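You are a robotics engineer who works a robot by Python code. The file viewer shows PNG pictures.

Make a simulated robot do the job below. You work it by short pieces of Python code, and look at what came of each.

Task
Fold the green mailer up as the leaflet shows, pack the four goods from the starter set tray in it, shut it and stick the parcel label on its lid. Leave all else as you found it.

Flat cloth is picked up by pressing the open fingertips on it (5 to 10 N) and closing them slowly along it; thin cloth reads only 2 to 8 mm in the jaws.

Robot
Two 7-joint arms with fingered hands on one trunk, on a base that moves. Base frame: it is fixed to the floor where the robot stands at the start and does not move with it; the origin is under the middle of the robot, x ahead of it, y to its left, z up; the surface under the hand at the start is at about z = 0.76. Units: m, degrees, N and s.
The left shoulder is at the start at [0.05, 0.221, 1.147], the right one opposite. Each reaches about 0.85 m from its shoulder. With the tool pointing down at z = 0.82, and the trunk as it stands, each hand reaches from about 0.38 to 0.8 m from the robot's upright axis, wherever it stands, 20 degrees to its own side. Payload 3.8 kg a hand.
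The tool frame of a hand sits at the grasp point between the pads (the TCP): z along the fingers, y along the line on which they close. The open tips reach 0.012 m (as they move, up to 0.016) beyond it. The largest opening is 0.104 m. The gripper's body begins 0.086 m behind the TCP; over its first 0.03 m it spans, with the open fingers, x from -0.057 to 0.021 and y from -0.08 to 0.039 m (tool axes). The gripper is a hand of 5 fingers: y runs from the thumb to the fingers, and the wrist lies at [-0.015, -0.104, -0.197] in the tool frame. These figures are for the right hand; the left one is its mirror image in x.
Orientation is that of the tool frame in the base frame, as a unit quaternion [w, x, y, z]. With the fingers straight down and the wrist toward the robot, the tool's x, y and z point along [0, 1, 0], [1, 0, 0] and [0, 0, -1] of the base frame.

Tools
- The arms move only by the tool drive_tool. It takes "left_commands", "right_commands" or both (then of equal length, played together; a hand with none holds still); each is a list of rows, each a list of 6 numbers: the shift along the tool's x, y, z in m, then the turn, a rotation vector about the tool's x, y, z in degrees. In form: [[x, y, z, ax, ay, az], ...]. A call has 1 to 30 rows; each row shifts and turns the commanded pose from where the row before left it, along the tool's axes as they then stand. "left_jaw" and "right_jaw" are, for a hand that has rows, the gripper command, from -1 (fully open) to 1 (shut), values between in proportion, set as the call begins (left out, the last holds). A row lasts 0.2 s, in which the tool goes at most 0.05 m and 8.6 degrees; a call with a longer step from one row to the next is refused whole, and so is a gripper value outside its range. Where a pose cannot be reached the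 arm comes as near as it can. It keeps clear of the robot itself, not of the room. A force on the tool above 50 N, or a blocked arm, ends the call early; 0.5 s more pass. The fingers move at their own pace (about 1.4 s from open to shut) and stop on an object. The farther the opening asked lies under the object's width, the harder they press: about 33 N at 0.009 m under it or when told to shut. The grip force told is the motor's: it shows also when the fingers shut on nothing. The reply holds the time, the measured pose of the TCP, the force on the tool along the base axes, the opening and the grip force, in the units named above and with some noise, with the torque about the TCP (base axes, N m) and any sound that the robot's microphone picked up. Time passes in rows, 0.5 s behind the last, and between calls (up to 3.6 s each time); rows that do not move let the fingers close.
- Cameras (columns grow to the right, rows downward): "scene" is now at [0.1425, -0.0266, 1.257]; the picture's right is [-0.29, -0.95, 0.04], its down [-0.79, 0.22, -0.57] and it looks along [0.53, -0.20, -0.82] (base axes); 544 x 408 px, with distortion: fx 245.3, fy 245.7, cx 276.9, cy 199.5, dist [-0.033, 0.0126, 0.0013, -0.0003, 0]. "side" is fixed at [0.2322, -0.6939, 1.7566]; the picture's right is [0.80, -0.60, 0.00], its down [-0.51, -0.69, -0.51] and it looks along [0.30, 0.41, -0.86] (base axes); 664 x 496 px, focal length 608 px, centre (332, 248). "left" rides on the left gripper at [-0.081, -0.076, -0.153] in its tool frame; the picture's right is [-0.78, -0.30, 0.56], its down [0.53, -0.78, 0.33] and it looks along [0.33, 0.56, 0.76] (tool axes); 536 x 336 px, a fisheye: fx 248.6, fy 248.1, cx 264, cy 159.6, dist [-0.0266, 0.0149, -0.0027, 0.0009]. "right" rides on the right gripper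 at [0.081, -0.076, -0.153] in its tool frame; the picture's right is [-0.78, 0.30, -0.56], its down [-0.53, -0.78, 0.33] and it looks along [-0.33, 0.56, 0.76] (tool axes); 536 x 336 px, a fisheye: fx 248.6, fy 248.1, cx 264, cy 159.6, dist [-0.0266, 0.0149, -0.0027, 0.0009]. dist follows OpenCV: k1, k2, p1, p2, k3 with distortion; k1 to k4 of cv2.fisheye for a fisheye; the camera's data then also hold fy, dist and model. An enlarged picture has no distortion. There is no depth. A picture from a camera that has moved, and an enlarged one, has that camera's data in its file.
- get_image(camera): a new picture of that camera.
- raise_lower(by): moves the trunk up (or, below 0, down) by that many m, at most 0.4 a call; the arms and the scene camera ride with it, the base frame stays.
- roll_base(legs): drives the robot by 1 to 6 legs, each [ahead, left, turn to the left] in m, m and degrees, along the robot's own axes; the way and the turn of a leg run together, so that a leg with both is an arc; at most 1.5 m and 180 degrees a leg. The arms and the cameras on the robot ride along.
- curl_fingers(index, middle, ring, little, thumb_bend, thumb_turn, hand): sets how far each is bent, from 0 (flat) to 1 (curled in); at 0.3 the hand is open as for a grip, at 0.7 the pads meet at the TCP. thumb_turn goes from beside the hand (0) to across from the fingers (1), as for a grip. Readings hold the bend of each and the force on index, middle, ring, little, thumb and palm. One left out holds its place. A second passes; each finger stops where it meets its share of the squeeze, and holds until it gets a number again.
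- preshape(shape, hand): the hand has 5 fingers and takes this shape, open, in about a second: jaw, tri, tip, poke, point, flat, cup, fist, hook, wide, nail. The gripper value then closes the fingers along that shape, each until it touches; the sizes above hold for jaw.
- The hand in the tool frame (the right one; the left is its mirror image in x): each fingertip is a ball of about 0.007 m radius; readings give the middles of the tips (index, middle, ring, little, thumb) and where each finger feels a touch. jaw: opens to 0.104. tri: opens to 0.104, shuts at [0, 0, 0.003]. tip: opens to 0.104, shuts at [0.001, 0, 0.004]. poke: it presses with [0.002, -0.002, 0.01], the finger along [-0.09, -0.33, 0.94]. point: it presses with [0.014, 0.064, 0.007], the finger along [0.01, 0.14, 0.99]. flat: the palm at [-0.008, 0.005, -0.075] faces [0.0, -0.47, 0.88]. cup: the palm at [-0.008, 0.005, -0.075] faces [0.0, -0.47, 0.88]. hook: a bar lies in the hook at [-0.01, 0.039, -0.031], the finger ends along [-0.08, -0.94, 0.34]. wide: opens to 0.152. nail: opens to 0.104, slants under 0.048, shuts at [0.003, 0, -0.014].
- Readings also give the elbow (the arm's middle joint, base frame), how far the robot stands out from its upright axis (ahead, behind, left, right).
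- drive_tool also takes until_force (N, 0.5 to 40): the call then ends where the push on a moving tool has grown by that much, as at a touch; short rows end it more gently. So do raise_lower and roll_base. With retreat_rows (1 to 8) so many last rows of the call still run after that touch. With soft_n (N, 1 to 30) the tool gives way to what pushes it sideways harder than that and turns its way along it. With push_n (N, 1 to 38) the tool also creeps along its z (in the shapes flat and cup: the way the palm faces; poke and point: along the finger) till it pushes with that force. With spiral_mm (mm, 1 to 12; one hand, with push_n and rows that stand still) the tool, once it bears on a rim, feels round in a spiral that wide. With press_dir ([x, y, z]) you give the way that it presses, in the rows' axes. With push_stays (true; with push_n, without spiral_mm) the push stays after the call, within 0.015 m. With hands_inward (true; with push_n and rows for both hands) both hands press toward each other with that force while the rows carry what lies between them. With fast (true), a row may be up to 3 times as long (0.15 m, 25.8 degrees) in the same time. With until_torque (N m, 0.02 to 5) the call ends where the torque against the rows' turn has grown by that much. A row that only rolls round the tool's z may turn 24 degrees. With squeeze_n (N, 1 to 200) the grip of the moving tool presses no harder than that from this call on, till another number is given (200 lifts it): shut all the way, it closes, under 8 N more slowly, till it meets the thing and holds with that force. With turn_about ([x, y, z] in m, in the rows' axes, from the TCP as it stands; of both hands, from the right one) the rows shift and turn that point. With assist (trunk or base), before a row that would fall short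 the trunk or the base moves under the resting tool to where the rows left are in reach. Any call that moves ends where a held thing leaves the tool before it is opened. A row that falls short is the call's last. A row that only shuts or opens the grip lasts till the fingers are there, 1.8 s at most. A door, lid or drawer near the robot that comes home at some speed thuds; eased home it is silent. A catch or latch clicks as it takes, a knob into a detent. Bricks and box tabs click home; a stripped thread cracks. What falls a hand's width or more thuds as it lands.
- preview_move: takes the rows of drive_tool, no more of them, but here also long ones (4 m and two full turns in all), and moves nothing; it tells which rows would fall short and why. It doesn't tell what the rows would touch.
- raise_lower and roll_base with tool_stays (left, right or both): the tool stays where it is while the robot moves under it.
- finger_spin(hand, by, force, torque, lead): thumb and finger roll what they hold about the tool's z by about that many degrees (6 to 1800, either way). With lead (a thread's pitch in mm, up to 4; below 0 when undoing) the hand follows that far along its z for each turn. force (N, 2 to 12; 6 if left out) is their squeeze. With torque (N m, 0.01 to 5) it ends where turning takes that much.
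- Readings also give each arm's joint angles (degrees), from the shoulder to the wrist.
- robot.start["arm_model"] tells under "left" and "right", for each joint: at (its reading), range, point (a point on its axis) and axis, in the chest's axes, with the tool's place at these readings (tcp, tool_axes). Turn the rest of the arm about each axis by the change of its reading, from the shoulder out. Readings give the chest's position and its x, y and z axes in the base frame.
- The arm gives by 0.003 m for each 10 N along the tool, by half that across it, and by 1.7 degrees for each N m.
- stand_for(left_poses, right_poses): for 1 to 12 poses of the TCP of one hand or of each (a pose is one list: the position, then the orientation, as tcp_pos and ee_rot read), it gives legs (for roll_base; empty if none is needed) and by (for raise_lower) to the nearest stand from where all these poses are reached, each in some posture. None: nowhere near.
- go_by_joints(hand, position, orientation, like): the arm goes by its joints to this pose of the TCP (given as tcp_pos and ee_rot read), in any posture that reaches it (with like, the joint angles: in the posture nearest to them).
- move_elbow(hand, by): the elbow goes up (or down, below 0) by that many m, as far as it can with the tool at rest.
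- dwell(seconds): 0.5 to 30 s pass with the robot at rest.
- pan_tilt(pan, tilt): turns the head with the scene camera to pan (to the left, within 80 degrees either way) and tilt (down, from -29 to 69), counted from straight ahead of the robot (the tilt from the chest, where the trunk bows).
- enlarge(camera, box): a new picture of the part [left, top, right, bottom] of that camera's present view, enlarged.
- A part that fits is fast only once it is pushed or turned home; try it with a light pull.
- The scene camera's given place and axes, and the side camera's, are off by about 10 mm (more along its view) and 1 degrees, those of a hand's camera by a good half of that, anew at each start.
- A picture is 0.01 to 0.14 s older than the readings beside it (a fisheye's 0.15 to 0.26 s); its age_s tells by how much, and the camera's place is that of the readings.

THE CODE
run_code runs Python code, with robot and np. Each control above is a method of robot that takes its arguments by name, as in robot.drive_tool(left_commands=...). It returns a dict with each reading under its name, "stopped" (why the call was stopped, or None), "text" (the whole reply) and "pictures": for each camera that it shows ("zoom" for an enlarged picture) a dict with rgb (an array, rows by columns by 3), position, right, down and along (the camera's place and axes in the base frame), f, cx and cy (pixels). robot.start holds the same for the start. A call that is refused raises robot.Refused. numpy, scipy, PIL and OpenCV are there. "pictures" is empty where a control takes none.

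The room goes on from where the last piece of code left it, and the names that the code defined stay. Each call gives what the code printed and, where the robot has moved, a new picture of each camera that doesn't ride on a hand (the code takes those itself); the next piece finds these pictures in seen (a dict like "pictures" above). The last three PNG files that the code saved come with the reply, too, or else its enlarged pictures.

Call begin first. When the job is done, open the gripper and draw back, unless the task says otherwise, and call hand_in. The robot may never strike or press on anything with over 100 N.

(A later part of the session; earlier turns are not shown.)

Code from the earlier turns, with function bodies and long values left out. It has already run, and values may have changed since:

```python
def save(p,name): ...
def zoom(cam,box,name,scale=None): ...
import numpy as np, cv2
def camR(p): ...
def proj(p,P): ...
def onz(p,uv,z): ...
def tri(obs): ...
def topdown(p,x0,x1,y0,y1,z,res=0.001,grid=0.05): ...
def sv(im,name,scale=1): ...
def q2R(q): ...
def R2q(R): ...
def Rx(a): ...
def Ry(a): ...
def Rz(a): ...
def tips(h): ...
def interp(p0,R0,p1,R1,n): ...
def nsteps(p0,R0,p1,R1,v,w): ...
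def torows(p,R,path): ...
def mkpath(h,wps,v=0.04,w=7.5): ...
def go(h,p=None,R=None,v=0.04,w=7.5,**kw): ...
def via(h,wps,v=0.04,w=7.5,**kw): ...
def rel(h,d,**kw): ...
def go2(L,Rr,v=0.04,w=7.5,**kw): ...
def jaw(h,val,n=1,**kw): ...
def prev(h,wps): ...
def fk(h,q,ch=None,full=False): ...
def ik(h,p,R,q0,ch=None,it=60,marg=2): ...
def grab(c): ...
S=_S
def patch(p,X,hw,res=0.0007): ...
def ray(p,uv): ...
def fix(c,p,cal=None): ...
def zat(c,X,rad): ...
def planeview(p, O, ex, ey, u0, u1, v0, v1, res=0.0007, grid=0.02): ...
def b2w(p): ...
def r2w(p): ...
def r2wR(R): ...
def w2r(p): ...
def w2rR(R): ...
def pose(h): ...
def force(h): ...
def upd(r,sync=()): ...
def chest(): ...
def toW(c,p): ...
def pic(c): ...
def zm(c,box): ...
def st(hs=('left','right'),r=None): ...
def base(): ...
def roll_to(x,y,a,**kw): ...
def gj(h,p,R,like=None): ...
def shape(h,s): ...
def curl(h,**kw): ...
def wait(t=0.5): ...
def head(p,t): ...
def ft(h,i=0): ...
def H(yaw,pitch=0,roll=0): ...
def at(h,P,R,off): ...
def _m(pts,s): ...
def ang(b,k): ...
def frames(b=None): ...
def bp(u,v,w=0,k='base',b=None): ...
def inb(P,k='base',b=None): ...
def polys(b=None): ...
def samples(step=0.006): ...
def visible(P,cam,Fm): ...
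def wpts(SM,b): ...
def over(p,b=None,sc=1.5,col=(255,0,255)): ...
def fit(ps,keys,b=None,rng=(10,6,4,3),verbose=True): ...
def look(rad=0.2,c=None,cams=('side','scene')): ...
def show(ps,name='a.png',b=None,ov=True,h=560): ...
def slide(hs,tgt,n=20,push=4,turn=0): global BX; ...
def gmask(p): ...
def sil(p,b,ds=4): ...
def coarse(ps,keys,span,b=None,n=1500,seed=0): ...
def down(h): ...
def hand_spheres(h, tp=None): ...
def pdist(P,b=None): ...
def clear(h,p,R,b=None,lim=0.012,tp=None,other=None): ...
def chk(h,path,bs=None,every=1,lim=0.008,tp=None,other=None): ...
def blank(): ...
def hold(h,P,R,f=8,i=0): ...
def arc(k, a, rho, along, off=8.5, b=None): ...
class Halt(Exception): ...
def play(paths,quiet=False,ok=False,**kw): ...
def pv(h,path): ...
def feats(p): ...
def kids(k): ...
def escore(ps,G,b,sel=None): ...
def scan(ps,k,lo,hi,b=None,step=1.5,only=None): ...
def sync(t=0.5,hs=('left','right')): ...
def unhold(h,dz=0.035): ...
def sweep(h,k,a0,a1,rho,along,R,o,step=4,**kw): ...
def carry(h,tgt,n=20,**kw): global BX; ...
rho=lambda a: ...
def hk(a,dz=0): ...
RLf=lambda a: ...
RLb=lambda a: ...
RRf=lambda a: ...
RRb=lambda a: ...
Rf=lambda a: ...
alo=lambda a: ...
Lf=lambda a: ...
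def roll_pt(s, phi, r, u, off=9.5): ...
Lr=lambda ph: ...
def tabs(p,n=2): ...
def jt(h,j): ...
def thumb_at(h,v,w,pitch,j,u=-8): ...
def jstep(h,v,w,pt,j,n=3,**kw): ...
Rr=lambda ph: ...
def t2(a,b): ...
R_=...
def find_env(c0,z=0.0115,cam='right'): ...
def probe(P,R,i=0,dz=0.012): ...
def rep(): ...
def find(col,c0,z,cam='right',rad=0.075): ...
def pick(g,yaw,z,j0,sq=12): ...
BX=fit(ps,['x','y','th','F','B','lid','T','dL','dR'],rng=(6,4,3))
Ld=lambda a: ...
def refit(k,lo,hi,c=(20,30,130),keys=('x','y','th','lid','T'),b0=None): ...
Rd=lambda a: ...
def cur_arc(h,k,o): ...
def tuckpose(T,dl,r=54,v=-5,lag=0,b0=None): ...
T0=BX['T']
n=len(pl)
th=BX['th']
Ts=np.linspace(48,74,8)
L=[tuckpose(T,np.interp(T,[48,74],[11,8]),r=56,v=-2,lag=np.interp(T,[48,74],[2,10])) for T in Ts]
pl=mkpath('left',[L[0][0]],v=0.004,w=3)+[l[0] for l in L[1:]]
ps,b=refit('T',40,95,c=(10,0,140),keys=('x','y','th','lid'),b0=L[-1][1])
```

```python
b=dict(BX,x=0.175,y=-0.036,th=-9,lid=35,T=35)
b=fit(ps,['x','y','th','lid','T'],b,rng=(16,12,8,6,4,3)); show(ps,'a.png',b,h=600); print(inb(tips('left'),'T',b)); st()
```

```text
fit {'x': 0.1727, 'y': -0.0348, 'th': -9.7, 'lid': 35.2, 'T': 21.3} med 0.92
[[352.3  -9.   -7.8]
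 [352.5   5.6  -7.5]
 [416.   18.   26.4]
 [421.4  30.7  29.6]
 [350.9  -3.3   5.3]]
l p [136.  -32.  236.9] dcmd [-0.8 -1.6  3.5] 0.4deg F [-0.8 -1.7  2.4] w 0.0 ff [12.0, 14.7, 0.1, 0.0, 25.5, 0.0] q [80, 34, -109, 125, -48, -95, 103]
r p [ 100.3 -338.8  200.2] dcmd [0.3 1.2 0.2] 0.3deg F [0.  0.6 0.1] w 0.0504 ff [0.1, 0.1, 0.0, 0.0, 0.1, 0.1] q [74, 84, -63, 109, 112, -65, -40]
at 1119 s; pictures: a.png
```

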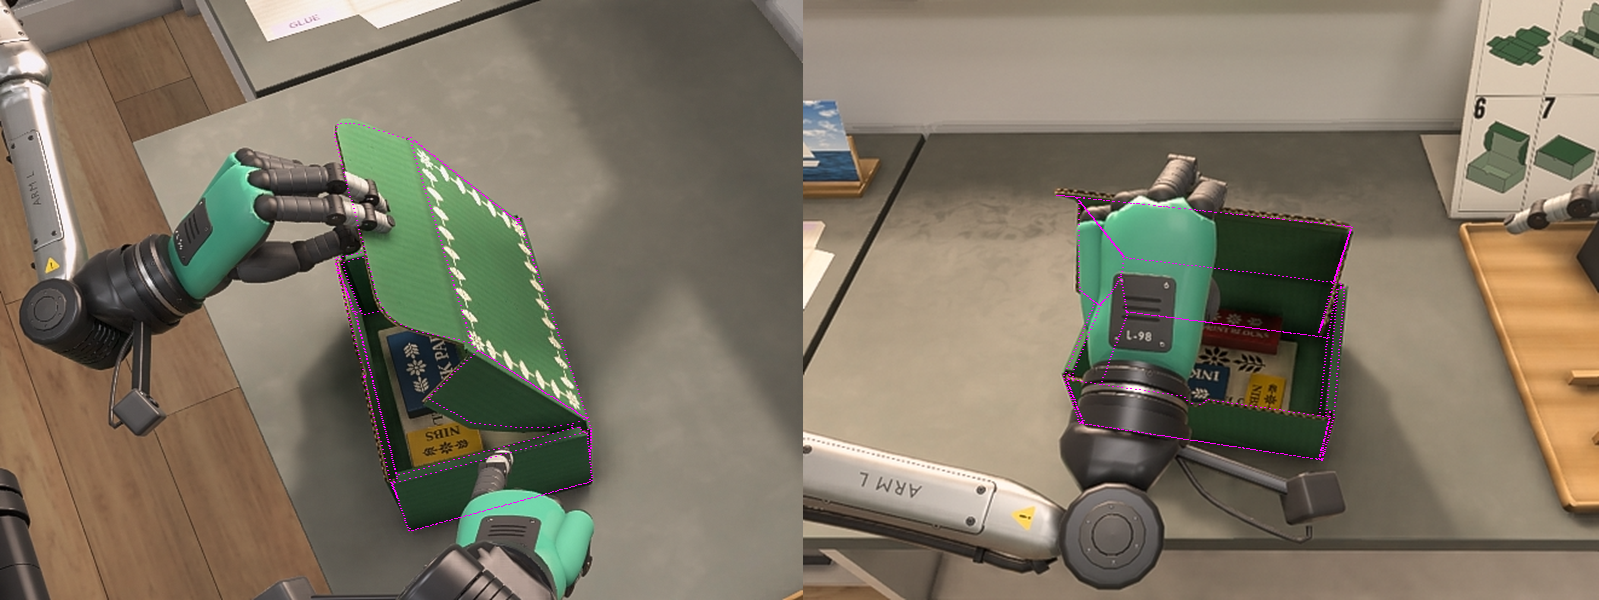

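```python
print(S['r'].get('stands out'), [l for l in S['r']['text'].split('\n') if 'stands out' in l])
BX.update(b); BX['lid']=4.0; print(inb(pose('left')[0],'T',b))
th=-6; b1=dict(BX,x=0.108,y=-0.025,th=-6)
P1,bb=tuckpose(14,20,r=53,v=-3,b0=b1); print(P1[0],pose('left')[0])
pl=mkpath('left',[P1],v=0.006,w=3); pv('left',pl); play({'left':pl})
ps=look(0.24,bp(10,0,130,b=b1)); b=fit(ps,['x','y','th','lid','T'],bb,rng=(20,14,10,6,4,3)); show(ps,'a.png',b,h=600); print(inb(tips('left'),'T',b))
```

```text
[0.525, 0.383, 0.418, 0.574] ['stands out: [0.525, 0.383, 0.418, 0.574]']
[354.3  -3.4   0.7]
[ 0.1096 -0.0282  0.262 ] [ 0.136  -0.032   0.2369]
left ['every row is in reach']
l p [108.9 -28.4 263.2] dcmd [-0.7 -0.2  1.2] 0.4deg F [0.9 0.8 0. ] w 0.0 ff [10.7, 13.4, 0.1, 0.0, 23.7, 0.0] q [86, 36, -84, 136, 11, -96, 85]
fit {'x': 0.1122, 'y': -0.0255, 'th': -3.1, 'lid': 26.3, 'T': 8.3} med 0.99
[[354.1 -10.2  -5.4]
 [353.3   6.   -5.3]
 [422.2  23.4   7.5]
 [427.4  36.4   8.3]
 [355.3  -2.8   5.8]]
at 1122 s; pictures: scene, side, a.png
```

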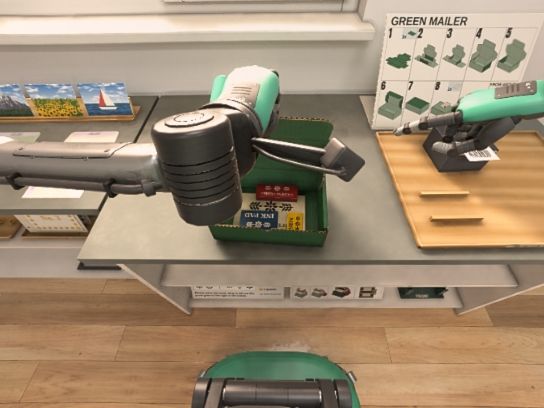

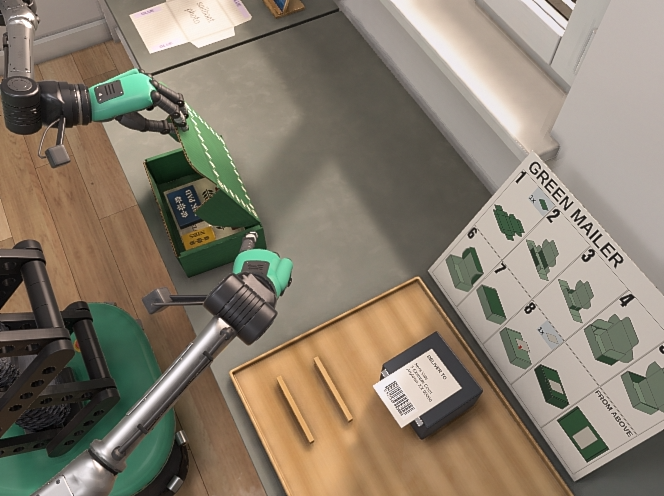

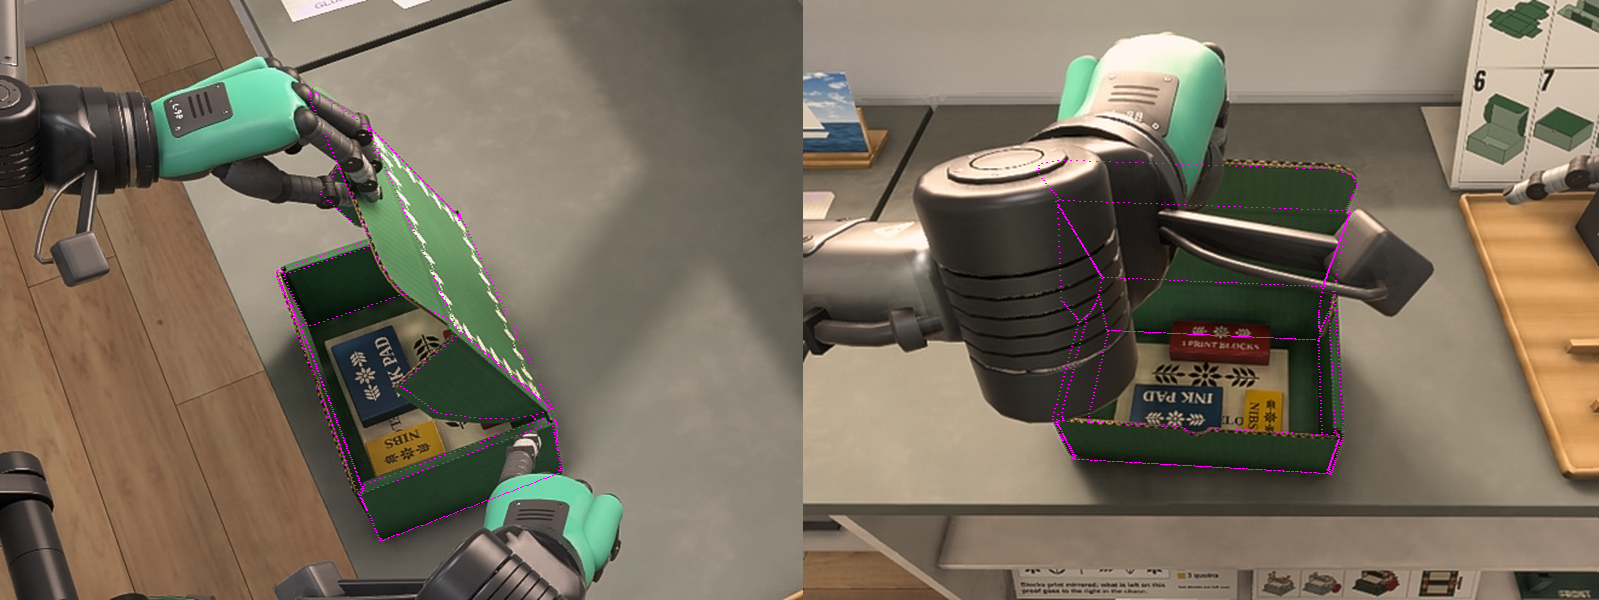

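```python
BX.update(b); th=BX['th']; oR=ft('right'); print(S['r']['right_fingertips'])
for yw,pt in ((88,-15),(94,-15),(94,-25),(94,-5)):
    Rb=H(th+yw,pt); Pb=at('right',bp(90,10,52),Rb,oR)
    print(yw,pt,clear('right',*Pb,lim=0.02),inb(Pb[0]+np.array(S['r']['right_fingertips'])@Rb.T)[[0,1,3,4]].tolist())
    pl=mkpath('right',[(Pb[0]+[0.02,-0.10,0.07],Rb),(Pb[0]+[0.015,0,0.01],Rb),Pb]); pv('right',pl)
    q=np.array(S['r']['right_joint angles'],float); m=[]
    for p,R in pl: q,e=ik('right',p,R,q); m.append(int(q[3]))
    print(m,np.round(q))
```

```text
[[0.0123, 0.0963, -0.025], [-0.0096, -0.008, -0.0578], [-0.0256, -0.0086, -0.0627], [-0.0362, -0.0103, -0.0672], [0.0182, 0.0307, -0.0271]]
88 -15 {'B:f0': -2, 'B:thumb': -10, 'B:palm': -5, 'B:f1': 17, 'lid:f0': -2, 'lid:thumb': -5, 'lid:palm': -5, 'lid:f1': 17, 'eBR:palm': 9, 'eBR:thumb': -9, 'oR:palm': 9, 'oR:thumb': -6, 'sR:palm': 10, 'sR:thumb': -2, 'iR:palm': 10, 'iR:thumb': -1, 'dR:palm': 0, 'dR:thumb': -3} [[90.0, 10.0, 52.0], [108.1, -99.9, 56.7], [134.5, -105.5, 65.2], [81.9, -53.7, 37.0]]
right ['every row is in reach']
[104, 98, 91, 83, 73, 60, 61, 60, 58, 63] [ 64.  32. -69.  63. 116. -57. -78.]
94 -15 {'B:f0': 1, 'B:thumb': 0, 'B:palm': 3, 'lid:f0': 4, 'lid:thumb': 4, 'lid:palm': 3, 'eBR:palm': 16, 'eBR:thumb': 4, 'oR:palm': 18, 'oR:thumb': 7, 'sR:palm': 18, 'sR:thumb': 11, 'iR:palm': 18, 'iR:thumb': 11, 'dR:palm': 10, 'dR:thumb': 6} [[90.0, 10.0, 52.0], [119.5, -97.4, 56.7], [146.3, -100.2, 65.2], [88.6, -54.2, 37.0]]
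right ['every row is in reach']
[103, 96, 88, 78, 65, 49, 49, 48, 46, 52] [ 67.  26. -69.  52. 117. -65. -86.]
94 -25 {'base:thumb': 20, 'B:f0': 1, 'B:thumb': 1, 'B:palm': 4, 'lid:f0': 9, 'lid:thumb': 19, 'lid:palm': 4, 'eBR:palm': 8, 'eBR:thumb': 5, 'oR:palm': 11, 'oR:thumb': 7, 'sR:palm': 14, 'iR:palm': 14, 'iR:thumb': 11, 'dR:palm': 6, 'dR:thumb': 20, 'table:thumb': 20} [[90.0, 10.0, 52.0], [119.4, -96.6, 37.6], [146.4, -100.8, 45.2], [88.3, -50.6, 26.2]]
right ['every row is in reach']
[103, 97, 90, 82, 72, 58, 39, 39, 38, 34, 41] [ 64.  22. -66.  42. 128. -68. -99.]
94 -5 {'B:f0': 1, 'B:thumb': -1, 'B:palm': 9, 'lid:f0': 2, 'lid:thumb': 1, 'lid:palm': 7, 'eBR:thumb': 10, 'oR:thumb': 13, 'sR:thumb': 13, 'iR:thumb': 13, 'dR:palm': 19, 'dR:thumb': 5} [[90.0, 10.0, 52.0], [119.3, -95.0, 75.6], [146.0, -96.2, 84.7], [88.7, -55.8, 48.4]]
right ['every row is in reach']
[103, 96, 89, 80, 69, 55, 56, 55, 53, 58] [ 71.  28. -71.  59. 107. -65. -74.]
at 1122 s; pictures: scene, side
```

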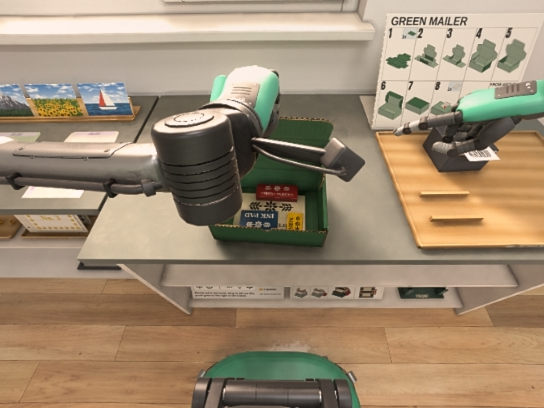

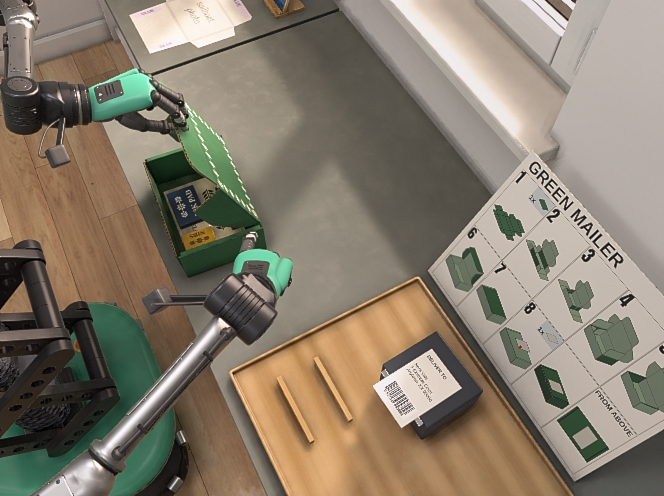

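```python
Rb=H(th+94,-15); Pb=at('right',bp(90,18,52),Rb,oR)
pl=mkpath('right',[(Pb[0]+[0.012,-0.15,0.06],Rb),(Pb[0]+[0.012,-0.06,0.01],Rb),(Pb[0]+[0.010,0,0.0],Rb)],v=0.03)
chk('right',pl,every=1); pv('right',pl)
```

```text
0 {}  
1 {}  
2 {}  
3 {}  
4 {}  
5 {}  
6 {}  
7 {}  
8 {}  
9 {}  
10 {}  
11 {}  
12 {}  
13 {}  
right ['every row is in reach']
at 1122 s; pictures: scene, side
```

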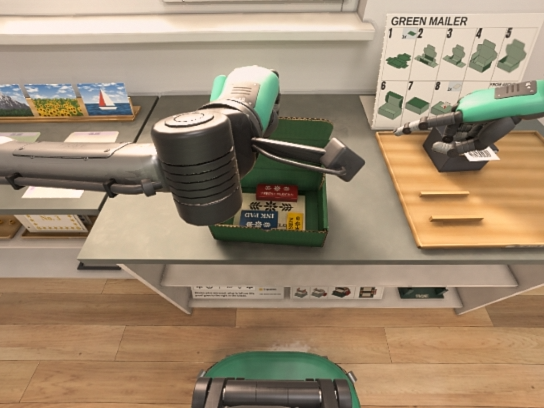

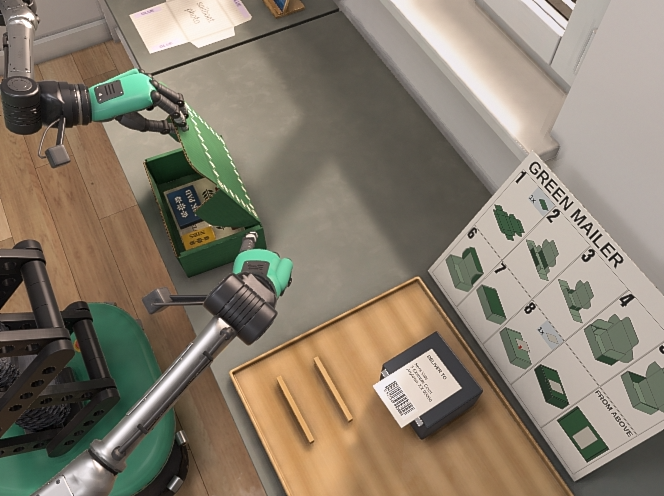

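```python
play({'right':pl},quiet=True); go('right',*Pb,v=0.004)
BX['lid']=4.0
Ts=np.linspace(12,66,15); L=[tuckpose(T,np.interp(T,[12,40,66],[20,11,9]),r=53,v=-3,lag=np.interp(T,[12,66],[0,10])) for T in Ts]
pl=mkpath('left',[L[0][0]],v=0.004,w=3)+[l[0] for l in L[1:]]; pv('left',pl)
play({'left':pl}); wait(0.5); st()
ps=look(0.24,bp(10,0,130)); b=fit(ps,['x','y','th','lid','T'],dict(L[-1][1],lid=17,T=55),rng=(20,14,10,6,4,3)); show(ps,'a.png',b,h=600); print(inb(tips('left'),'T',b))
```

```text
r p [217.2 -97.2   5.4] dcmd [0.5 1.5 1. ] 0.3deg F [0.  0.6 0.6] w 0.0504 ff [0.1, 0.1, 0.0, 0.1, 0.1, 0.0] q [68, 26, -71, 52, 119, -64, -85]
left ['every row is in reach']
l p [119.7 -28.8 244.6] dcmd [-0.3  0.1  5.7] 0.4deg F [-3.5 -1.4  8.4] w 0.0001 ff [13.2, 15.3, 0.0, 0.1, 22.3, 0.1] q [82, 32, -107, 130, -38, -102, 98]
l p [119.8 -28.8 244.4] dcmd [-0.2  0.1  5.5] 0.4deg F [-4.2 -0.4  8. ] w 0.0001 ff [13.2, 15.2, 0.1, 0.0, 22.3, 0.0] q [82, 32, -107, 130, -38, -102, 98]
r p [215.7 -96.5   5.4] dcmd [-1.   2.3  1. ] 0.3deg F [ 2.7 -0.8  0.9] w 0.0519 ff [0.9, 0.1, 0.1, 0.0, 2.4, 0.0] q [68, 26, -71, 52, 119, -64, -86]
fit {'x': 0.115, 'y': -0.0242, 'th': -3.7, 'lid': 15.1, 'T': 58.6} med 0.84
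[[351.4 -12.3  -7.1]
 [350.2   4.6  -7.5]
 [420.8  19.6  -3.2]
 [426.6  32.4  -2.5]
 [353.3  -4.5   3.4]]
at 1130 s; pictures: scene, side, a.png
```

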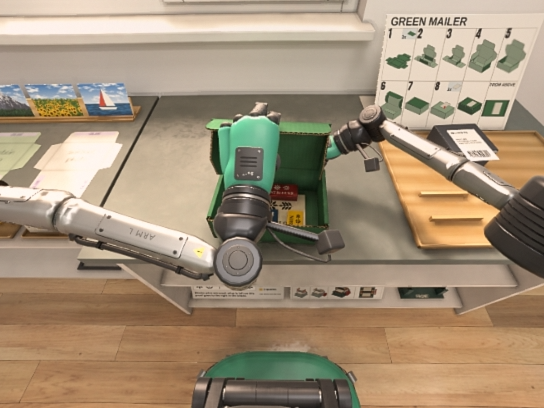

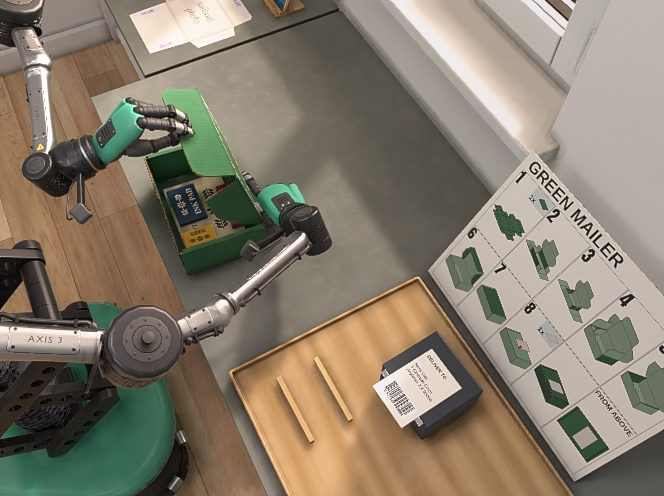

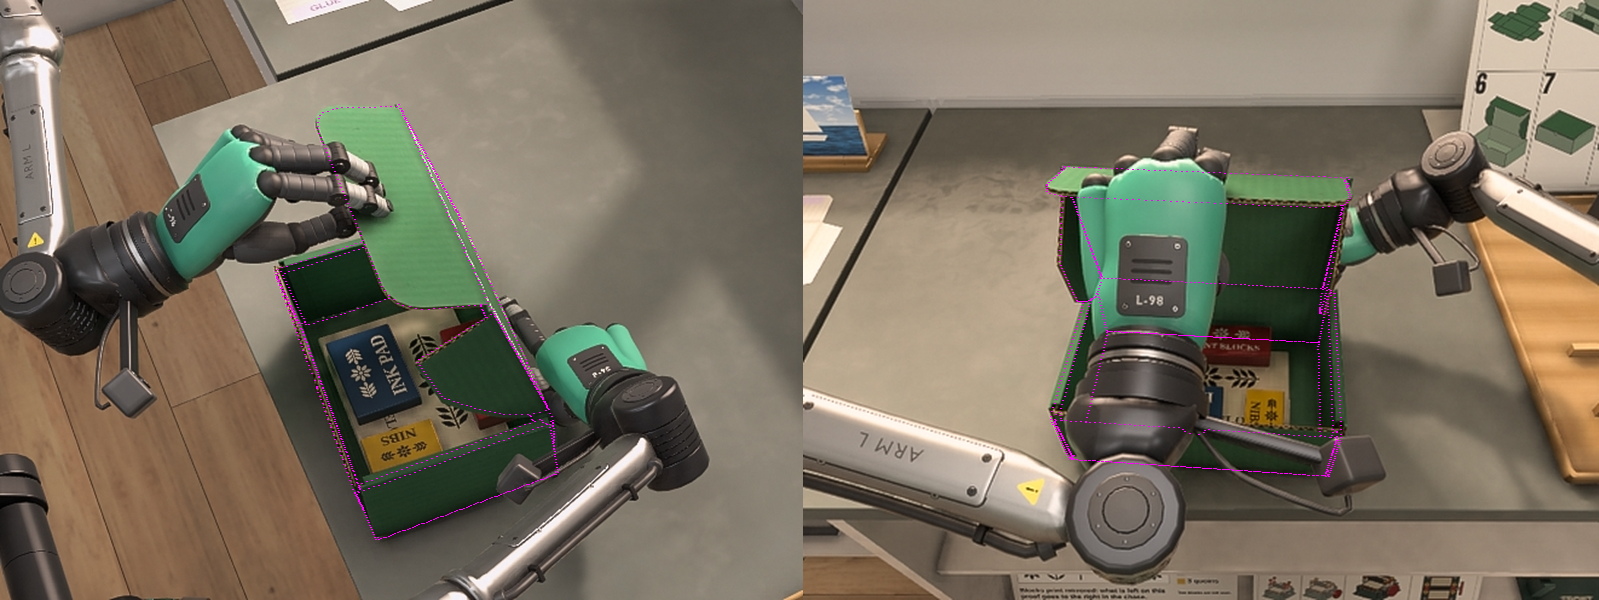

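```python
Ts=np.linspace(66,96,9); L=[tuckpose(T,np.interp(T,[66,96],[9,7]),r=53,v=-3,lag=np.interp(T,[66,96],[10,16])) for T in Ts]
pl=[l[0] for l in L[1:]]; pv('left',pl); chk('left',pl,[l[1] for l in L[1:]],every=3)
play({'left':pl}); wait(0.5); st()
ps=look(0.24,bp(10,0,130)); b=fit(ps,['x','y','th','lid','T'],dict(b,lid=13,T=88),rng=(14,10,6,4,3)); show(ps,'a.png',b,h=600); print(inb(tips('left'),'T',b))
```

```text
left ['every row is in reach']
0 {'T:f0': -4, 'T:thumb': -4, 'T:f1': -3}  
3 {'T:f0': -4, 'T:thumb': -4, 'T:f1': -3}  
6 {'T:f0': -4, 'T:thumb': -4, 'T:f1': -4}  
7 {'T:f0': -4, 'T:thumb': -5, 'T:f1': -4}  
l p [122.2 -28.5 218.4] dcmd [-2.5  0.7  4.4] 0.5deg F [-2.  -1.3  6.8] w 0.0 ff [12.9, 16.2, 0.0, 0.0, 22.3, 0.1] q [68, 29, -109, 112, -71, -101, 105]
l p [122.3 -28.5 218.2] dcmd [-2.4  0.7  4.2] 0.5deg F [-2.2 -0.2  6.4] w 0.0 ff [12.8, 16.0, 0.0, 0.1, 22.3, 0.1] q [68, 29, -109, 112, -71, -101, 105]
r p [215.4 -96.4   4.8] dcmd [-1.3  2.3  0.4] 0.2deg F [ 2.6 -0.7  0. ] w 0.0514 ff [1.4, 0.0, 0.0, 0.0, 1.1, 0.1] q [68, 26, -71, 52, 119, -64, -86]
fit {'x': 0.1155, 'y': -0.0249, 'th': -4.1, 'lid': 12.1, 'T': 92.0} med 0.94
[[352.9 -11.5  -6.6]
 [353.3   5.   -7.7]
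 [422.4  20.  -13.2]
 [428.4  32.8 -13.4]
 [355.6  -3.2   5. ]]
at 1133 s; pictures: scene, side, a.png
```

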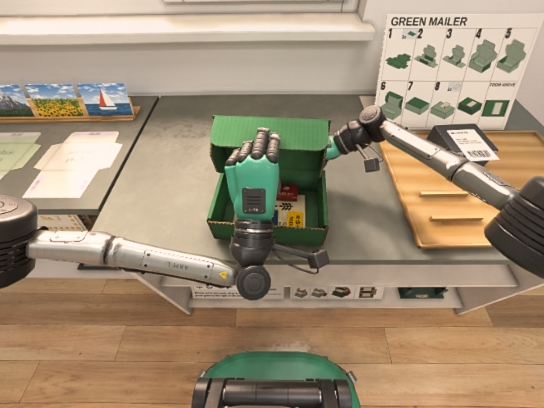

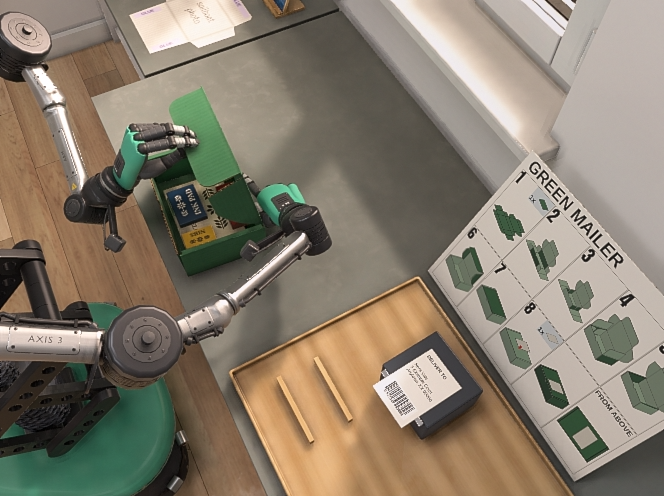

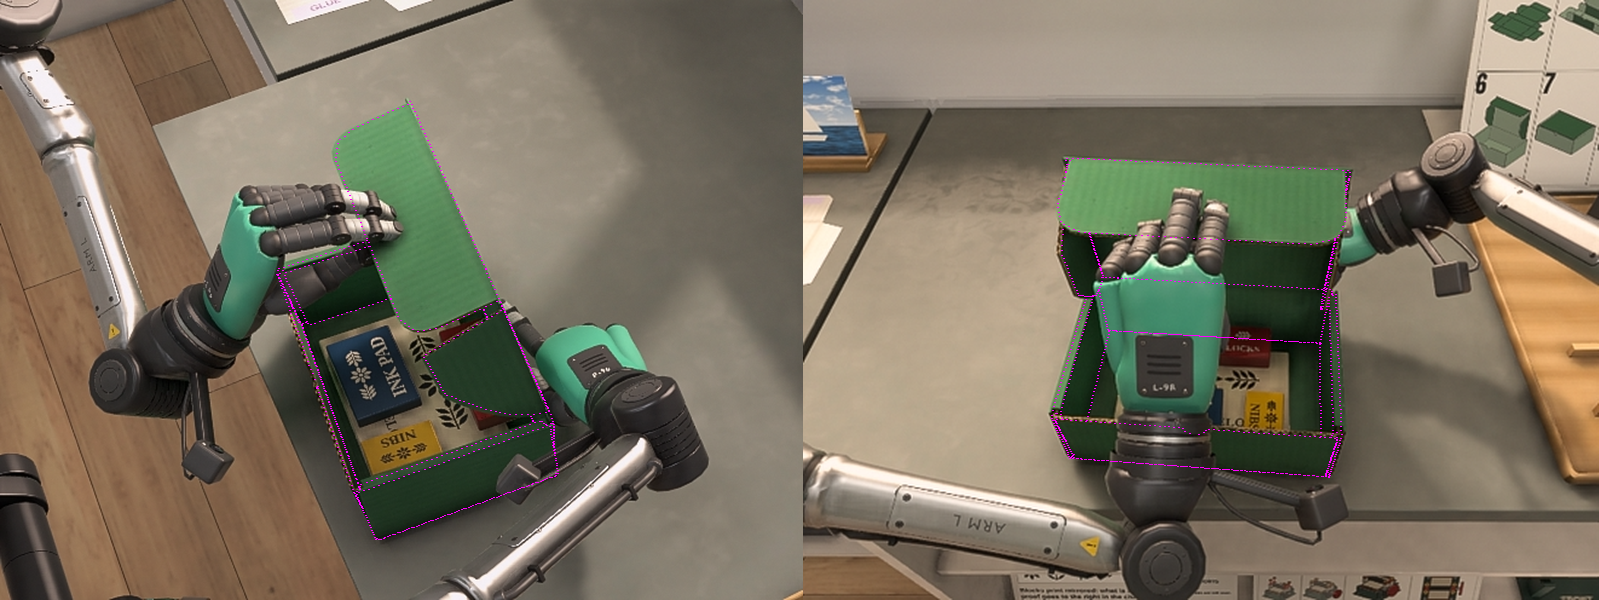

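```python
BX.update({k:b[k] for k in ('x','y','th')}); th=BX['th']
Ts=np.linspace(92,54,9); L=[tuckpose(T,np.interp(T,[54,92],[3,7]),r=55,v=-3,lag=np.interp(T,[54,92],[4,15])) for T in Ts]
play({'left':[l[0] for l in L[1:]]}); wait(0.5); st('left')
jaw('left',0.3,5,quiet=True)
p_,R_=S['cmd']['left']; go('left',p_-R_[:,2]*0.05,R_,v=0.015)
ps=look(0.24,bp(10,0,130)); b=fit(ps,['x','y','th','lid','T'],dict(BX,lid=6,T=52),rng=(14,10,6,4,3)); show(ps,'a.png',b,h=600)
```

```text
l p [128.6 -28.4 234.9] dcmd [-15.4   1.6 -21.8] 20.5deg F [-1.1  0.4  2.6] w 0.0 ff [13.4, 11.6, 0.0, 0.0, 22.7, 0.1] q [70, 34, -102, 124, -55, -94, 98]
  !! ['stopped in row 5 (right hand): the held thing left the tool; the commanded pose is now the measured one']
Traceback (most recent call last):
  File "code142", line 3, in <module>
    play({'left':[l[0] for l in L[1:]]}); wait(0.5); st('left')
    ~~~~^^^^^^^^^^^^^^^^^^^^^^^^^^^^^^^^
Halt: stopped
at 1134 s; pictures: scene, side
```

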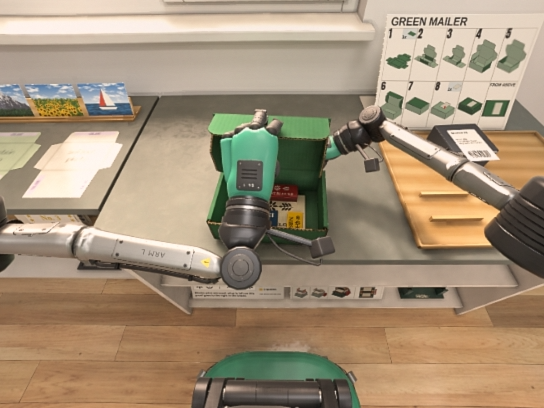

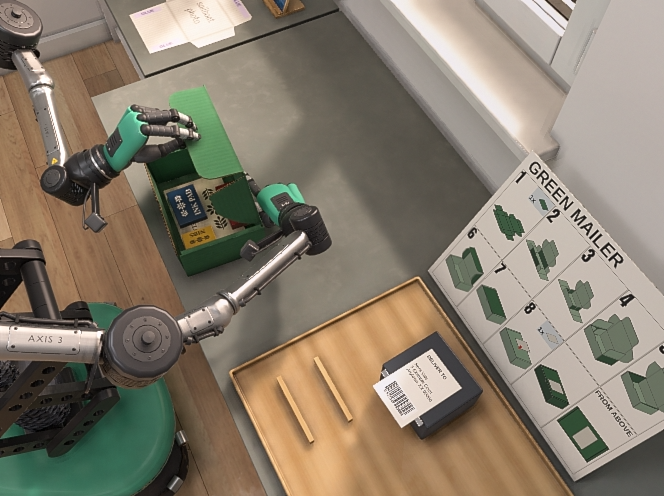

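```python
st('right'); S['cmd']['right']=pose('right')
go('left',*L[-1][0],v=0.006,w=5); wait(0.5); st('left')
jaw('left',0.3,5,quiet=True)
p_,R_=S['cmd']['left']; go('left',p_-R_[:,2]*0.045,R_,v=0.015)
ps=look(0.24,bp(10,0,130)); b=fit(ps,['x','y','th','lid','T'],dict(BX,lid=6,T=52),rng=(14,10,6,4,3)); show(ps,'a.png',b,h=600)
```

```text
r p [215.5 -96.4   3.2] dcmd [-1.2  2.4 -1.2] 0.3deg F [ 1.3 -1.6  0.1] w 0.0535 ff [0.1, 0.1, 0.0, 0.1, 0.8, 0.0] q [68, 26, -71, 52, 119, -64, -86]
  !! ['stopped in row 5 (right hand): the held thing left the tool; the commanded pose is now the measured one']
l p [144.6 -30.1 256. ] dcmd [ 0.6 -0.1 -0.7] 0.4deg F [ 0.7  1.2 -0.2] w 0.0 ff [11.8, 11.5, 0.0, 0.1, 23.4, 0.1] q [74, 35, -88, 131, -23, -91, 86]
l p [144.6 -30.1 255.9] dcmd [ 0.6 -0.1 -0.8] 0.4deg F [-1.4  0.5  0.1] w 0.0 ff [12.2, 11.3, 0.0, 0.0, 23.6, 0.0] q [74, 35, -88, 131, -23, -91, 87]
l p [110.1 -27.  282. ] dcmd [ 1.9  0.4 -1.9] 0.4deg F [-0.5  0.1 -0.4] w 0.037 ff [0.0, 0.0, 0.0, 0.0, 0.1, 0.0] q [76, 35, -87, 139, -21, -97, 83]
fit {'x': 0.1158, 'y': -0.0249, 'th': -5.5, 'lid': 7.8, 'T': 51.7} med 0.92
at 1139 s; pictures: scene, side, a.png
```

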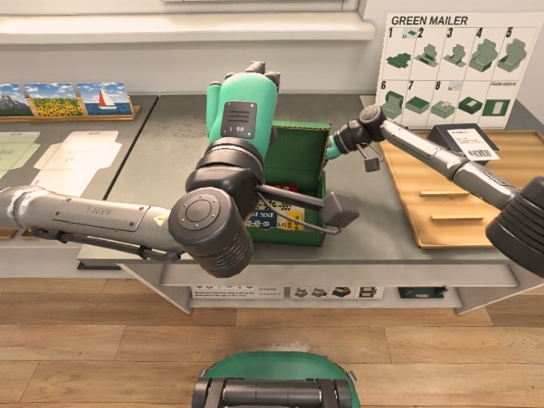

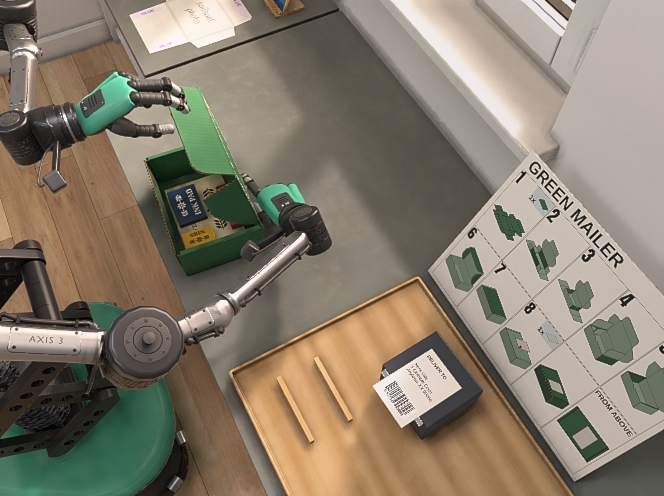

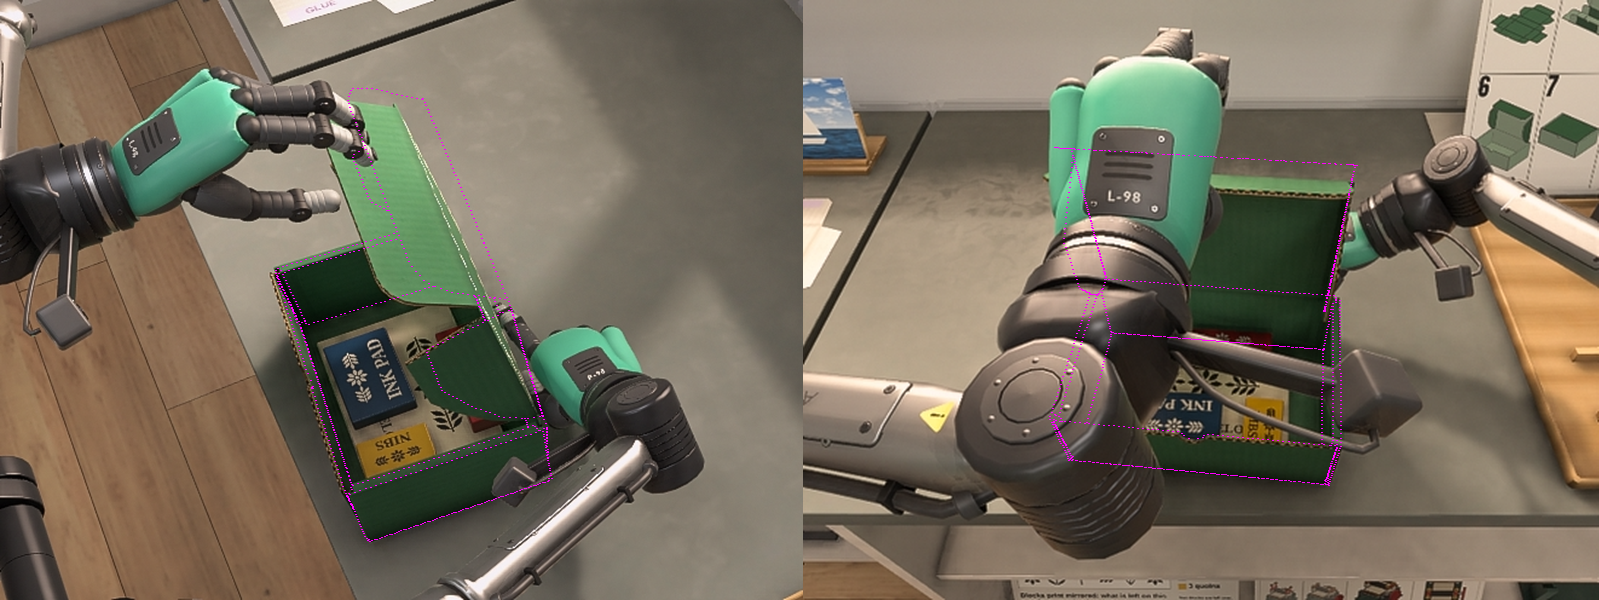

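```python
go('left',(0.135,-0.025,0.335),H(th,-12),v=0.02)
shape('left','poke'); wait(1.0); oP=ft('left'); print(S['r']['left_fingertips'])
ps=look(0.24,bp(10,0,130)); b=fit(ps,['x','y','th','lid','T'],dict(BX,lid=15,T=52),rng=(10,6,4,3)); show(ps,'a.png',b,h=600)
```

```text
l p [136.  -24.3 332.9] dcmd [ 1.   0.7 -2.1] 0.4deg F [-0.2  0.4  0.5] w 0.0372 ff [0.0, 0.0, 0.1, 0.0, 0.0, 0.0] q [85, 24, -56, 118, 40, -107, 64]
[[-0.002, -0.0001, 0.0033], [0.0083, -0.0042, -0.0469], [0.0243, -0.0067, -0.0553], [0.0368, -0.0086, -0.0606], [-0.0069, -0.0026, -0.0409]]
fit {'x': 0.1144, 'y': -0.0241, 'th': -5.2, 'lid': 14.7, 'T': 52.8} med 0.92
at 1144 s; pictures: scene, side, a.png
```

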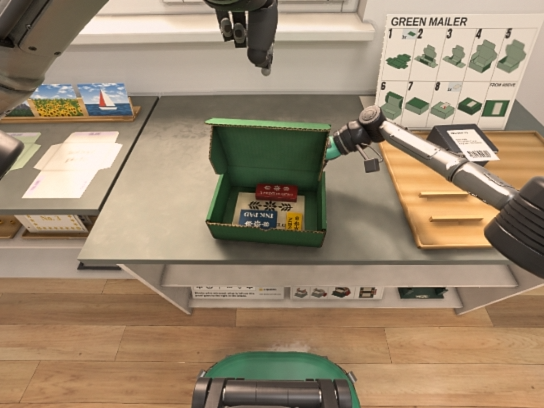

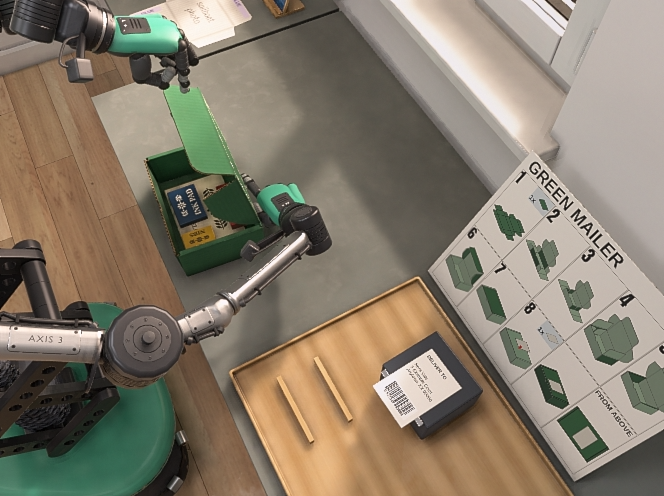

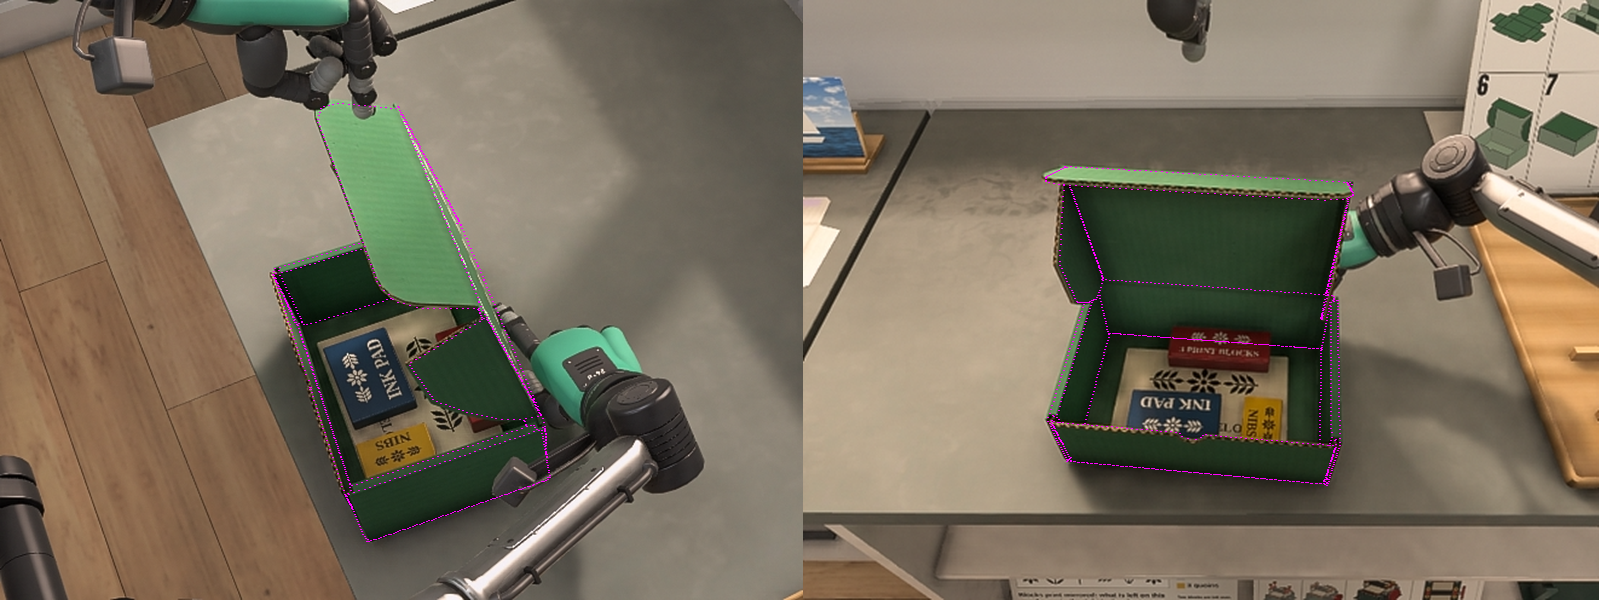

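```python
BX.update(b); th=BX['th']
def closepose(al,T,r=None,v=-5,off=8.7,b0=None):
    bb=dict(b0 or BX); bb['lid']=180-bb['B']-al; bb['T']=T; psi=al-T
    r=np.interp(psi,[-75,27],[37,42]) if r is None else r
    return at('left',bp(302+r,v,-off,'T',bb),H(bb['th'],0.55*(psi-19)-15),oP),bb
def cpath(keys,step=3,**kw):
    out=[]
    for (a0,t0),(a1,t1) in zip(keys[:-1],keys[1:]):
        n=int(np.ceil(max(abs(a1-a0),abs(t1-t0))/step))
        out+=[closepose(a0+(a1-a0)*i/n,t0+(t1-t0)*i/n,**kw) for i in range(1,n+1)]
    return out
al0=180-BX['B']-BX['lid']
C0=closepose(al0,BX['T'],off=20)[0]
CP=cpath([(al0,BX['T']),(60,60),(48,70),(41,82),(35,95),(32,102),(22,102),(14,98)])
pl=mkpath('left',[C0]); n=len(pl); pl+=[c[0] for c in CP]
chk('left',pl,[BX]*n+[c[1] for c in CP],every=3,lim=0.006); pv('left',pl[::2])
```

```text
0 {}  
3 {'T:f0': 0}  
6 {'T:f0': 0}  
9 {'T:f0': 1}  [70, 35, -79, 140, 3, -100, 80]
12 {'T:f0': 0}  [66, 36, -92, 142, -18, -100, 85]
15 {'T:f0': 1}  [64, 37, -101, 139, -34, -100, 90]
18 {'T:f0': 1}  
21 {'T:f0': 1}  
24 {'T:f0': 1}  
27 {'T:f0': 1}  
30 {'F:f0': 2, 'T:f0': 1}  
31 {'F:f0': -2, 'T:f0': 1}  
left ['every row is in reach']
at 1144 s; pictures: scene, side
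```

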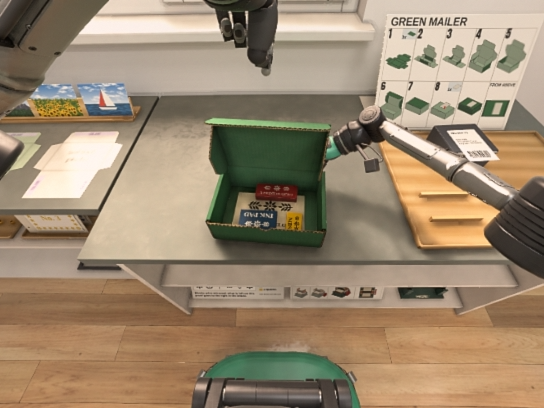

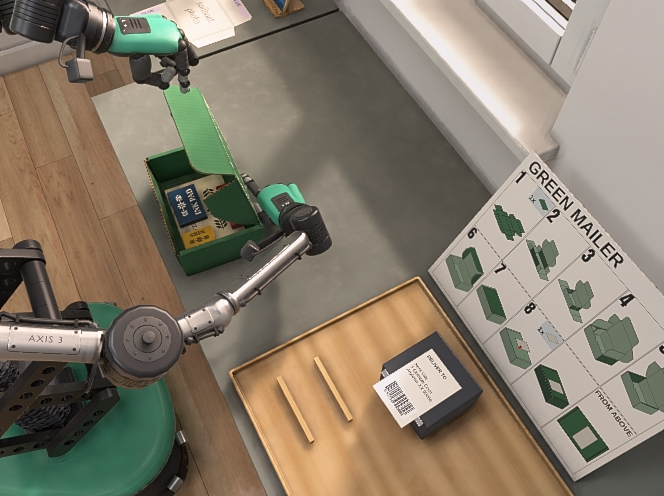

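```python
def closepose(al,T,r=None,v=-5,off=8.7,b0=None):
    bb=dict(b0 or BX); bb['lid']=180-bb['B']-al; bb['T']=T; psi=al-T
    r=np.interp(psi,[-75,-22,27],[37,38,42]) if r is None else r
    return at('left',bp(302+r,v,-off,'T',bb),H(bb['th'],np.interp(psi,[-84,-70,-60,-41,-22,0,27],[-68,-62,-54,-38,-24,-14,-8])),oP),bb
C0=closepose(al0,BX['T'],off=20)[0]
go('left',*C0,v=0.015,quiet=True)
go('left',*closepose(al0,BX['T'])[0],v=0.004,quiet=True)
CP=cpath([(al0,BX['T']),(60,60),(48,70),(44,77)])
play({'left':[c[0] for c in CP]},ok=True); st('right')
ps=look(0.22,bp(0,0,110)); b=fit(ps,['x','y','th','lid','T'],CP[-1][1],rng=(14,10,6,4,3)); show(ps,'a.png',b,h=600); print(180-b['B']-b['lid'],inb(tips('left')[0],'T',b))
```

```text
l p [ 51.3 -21.8 169.5] dcmd [ 0.4 -0.4 -1.2] 0.2deg F [-2.3  1.4  2.5] w 0.0 ff [3.6, 0.0, 0.0, 0.0, 0.1, 0.0] q [66, 36, -89, 142, -12, -100, 84]
r p [215.3 -97.4   3. ] dcmd [-0.2 -1.1 -0.2] 0.1deg F [-0.1  1.   0.5] w 0.0508 ff [0.0, 0.0, 0.1, 0.1, 0.3, 0.1] q [68, 26, -71, 52, 119, -64, -86]
fit {'x': 0.1121, 'y': -0.0245, 'th': -4.5, 'lid': 50.7, 'T': 76.6} med 0.86
43.48794702704857 [337.3  -4.9  -6.7]
at 1149 s; pictures: scene, side, a.png
```

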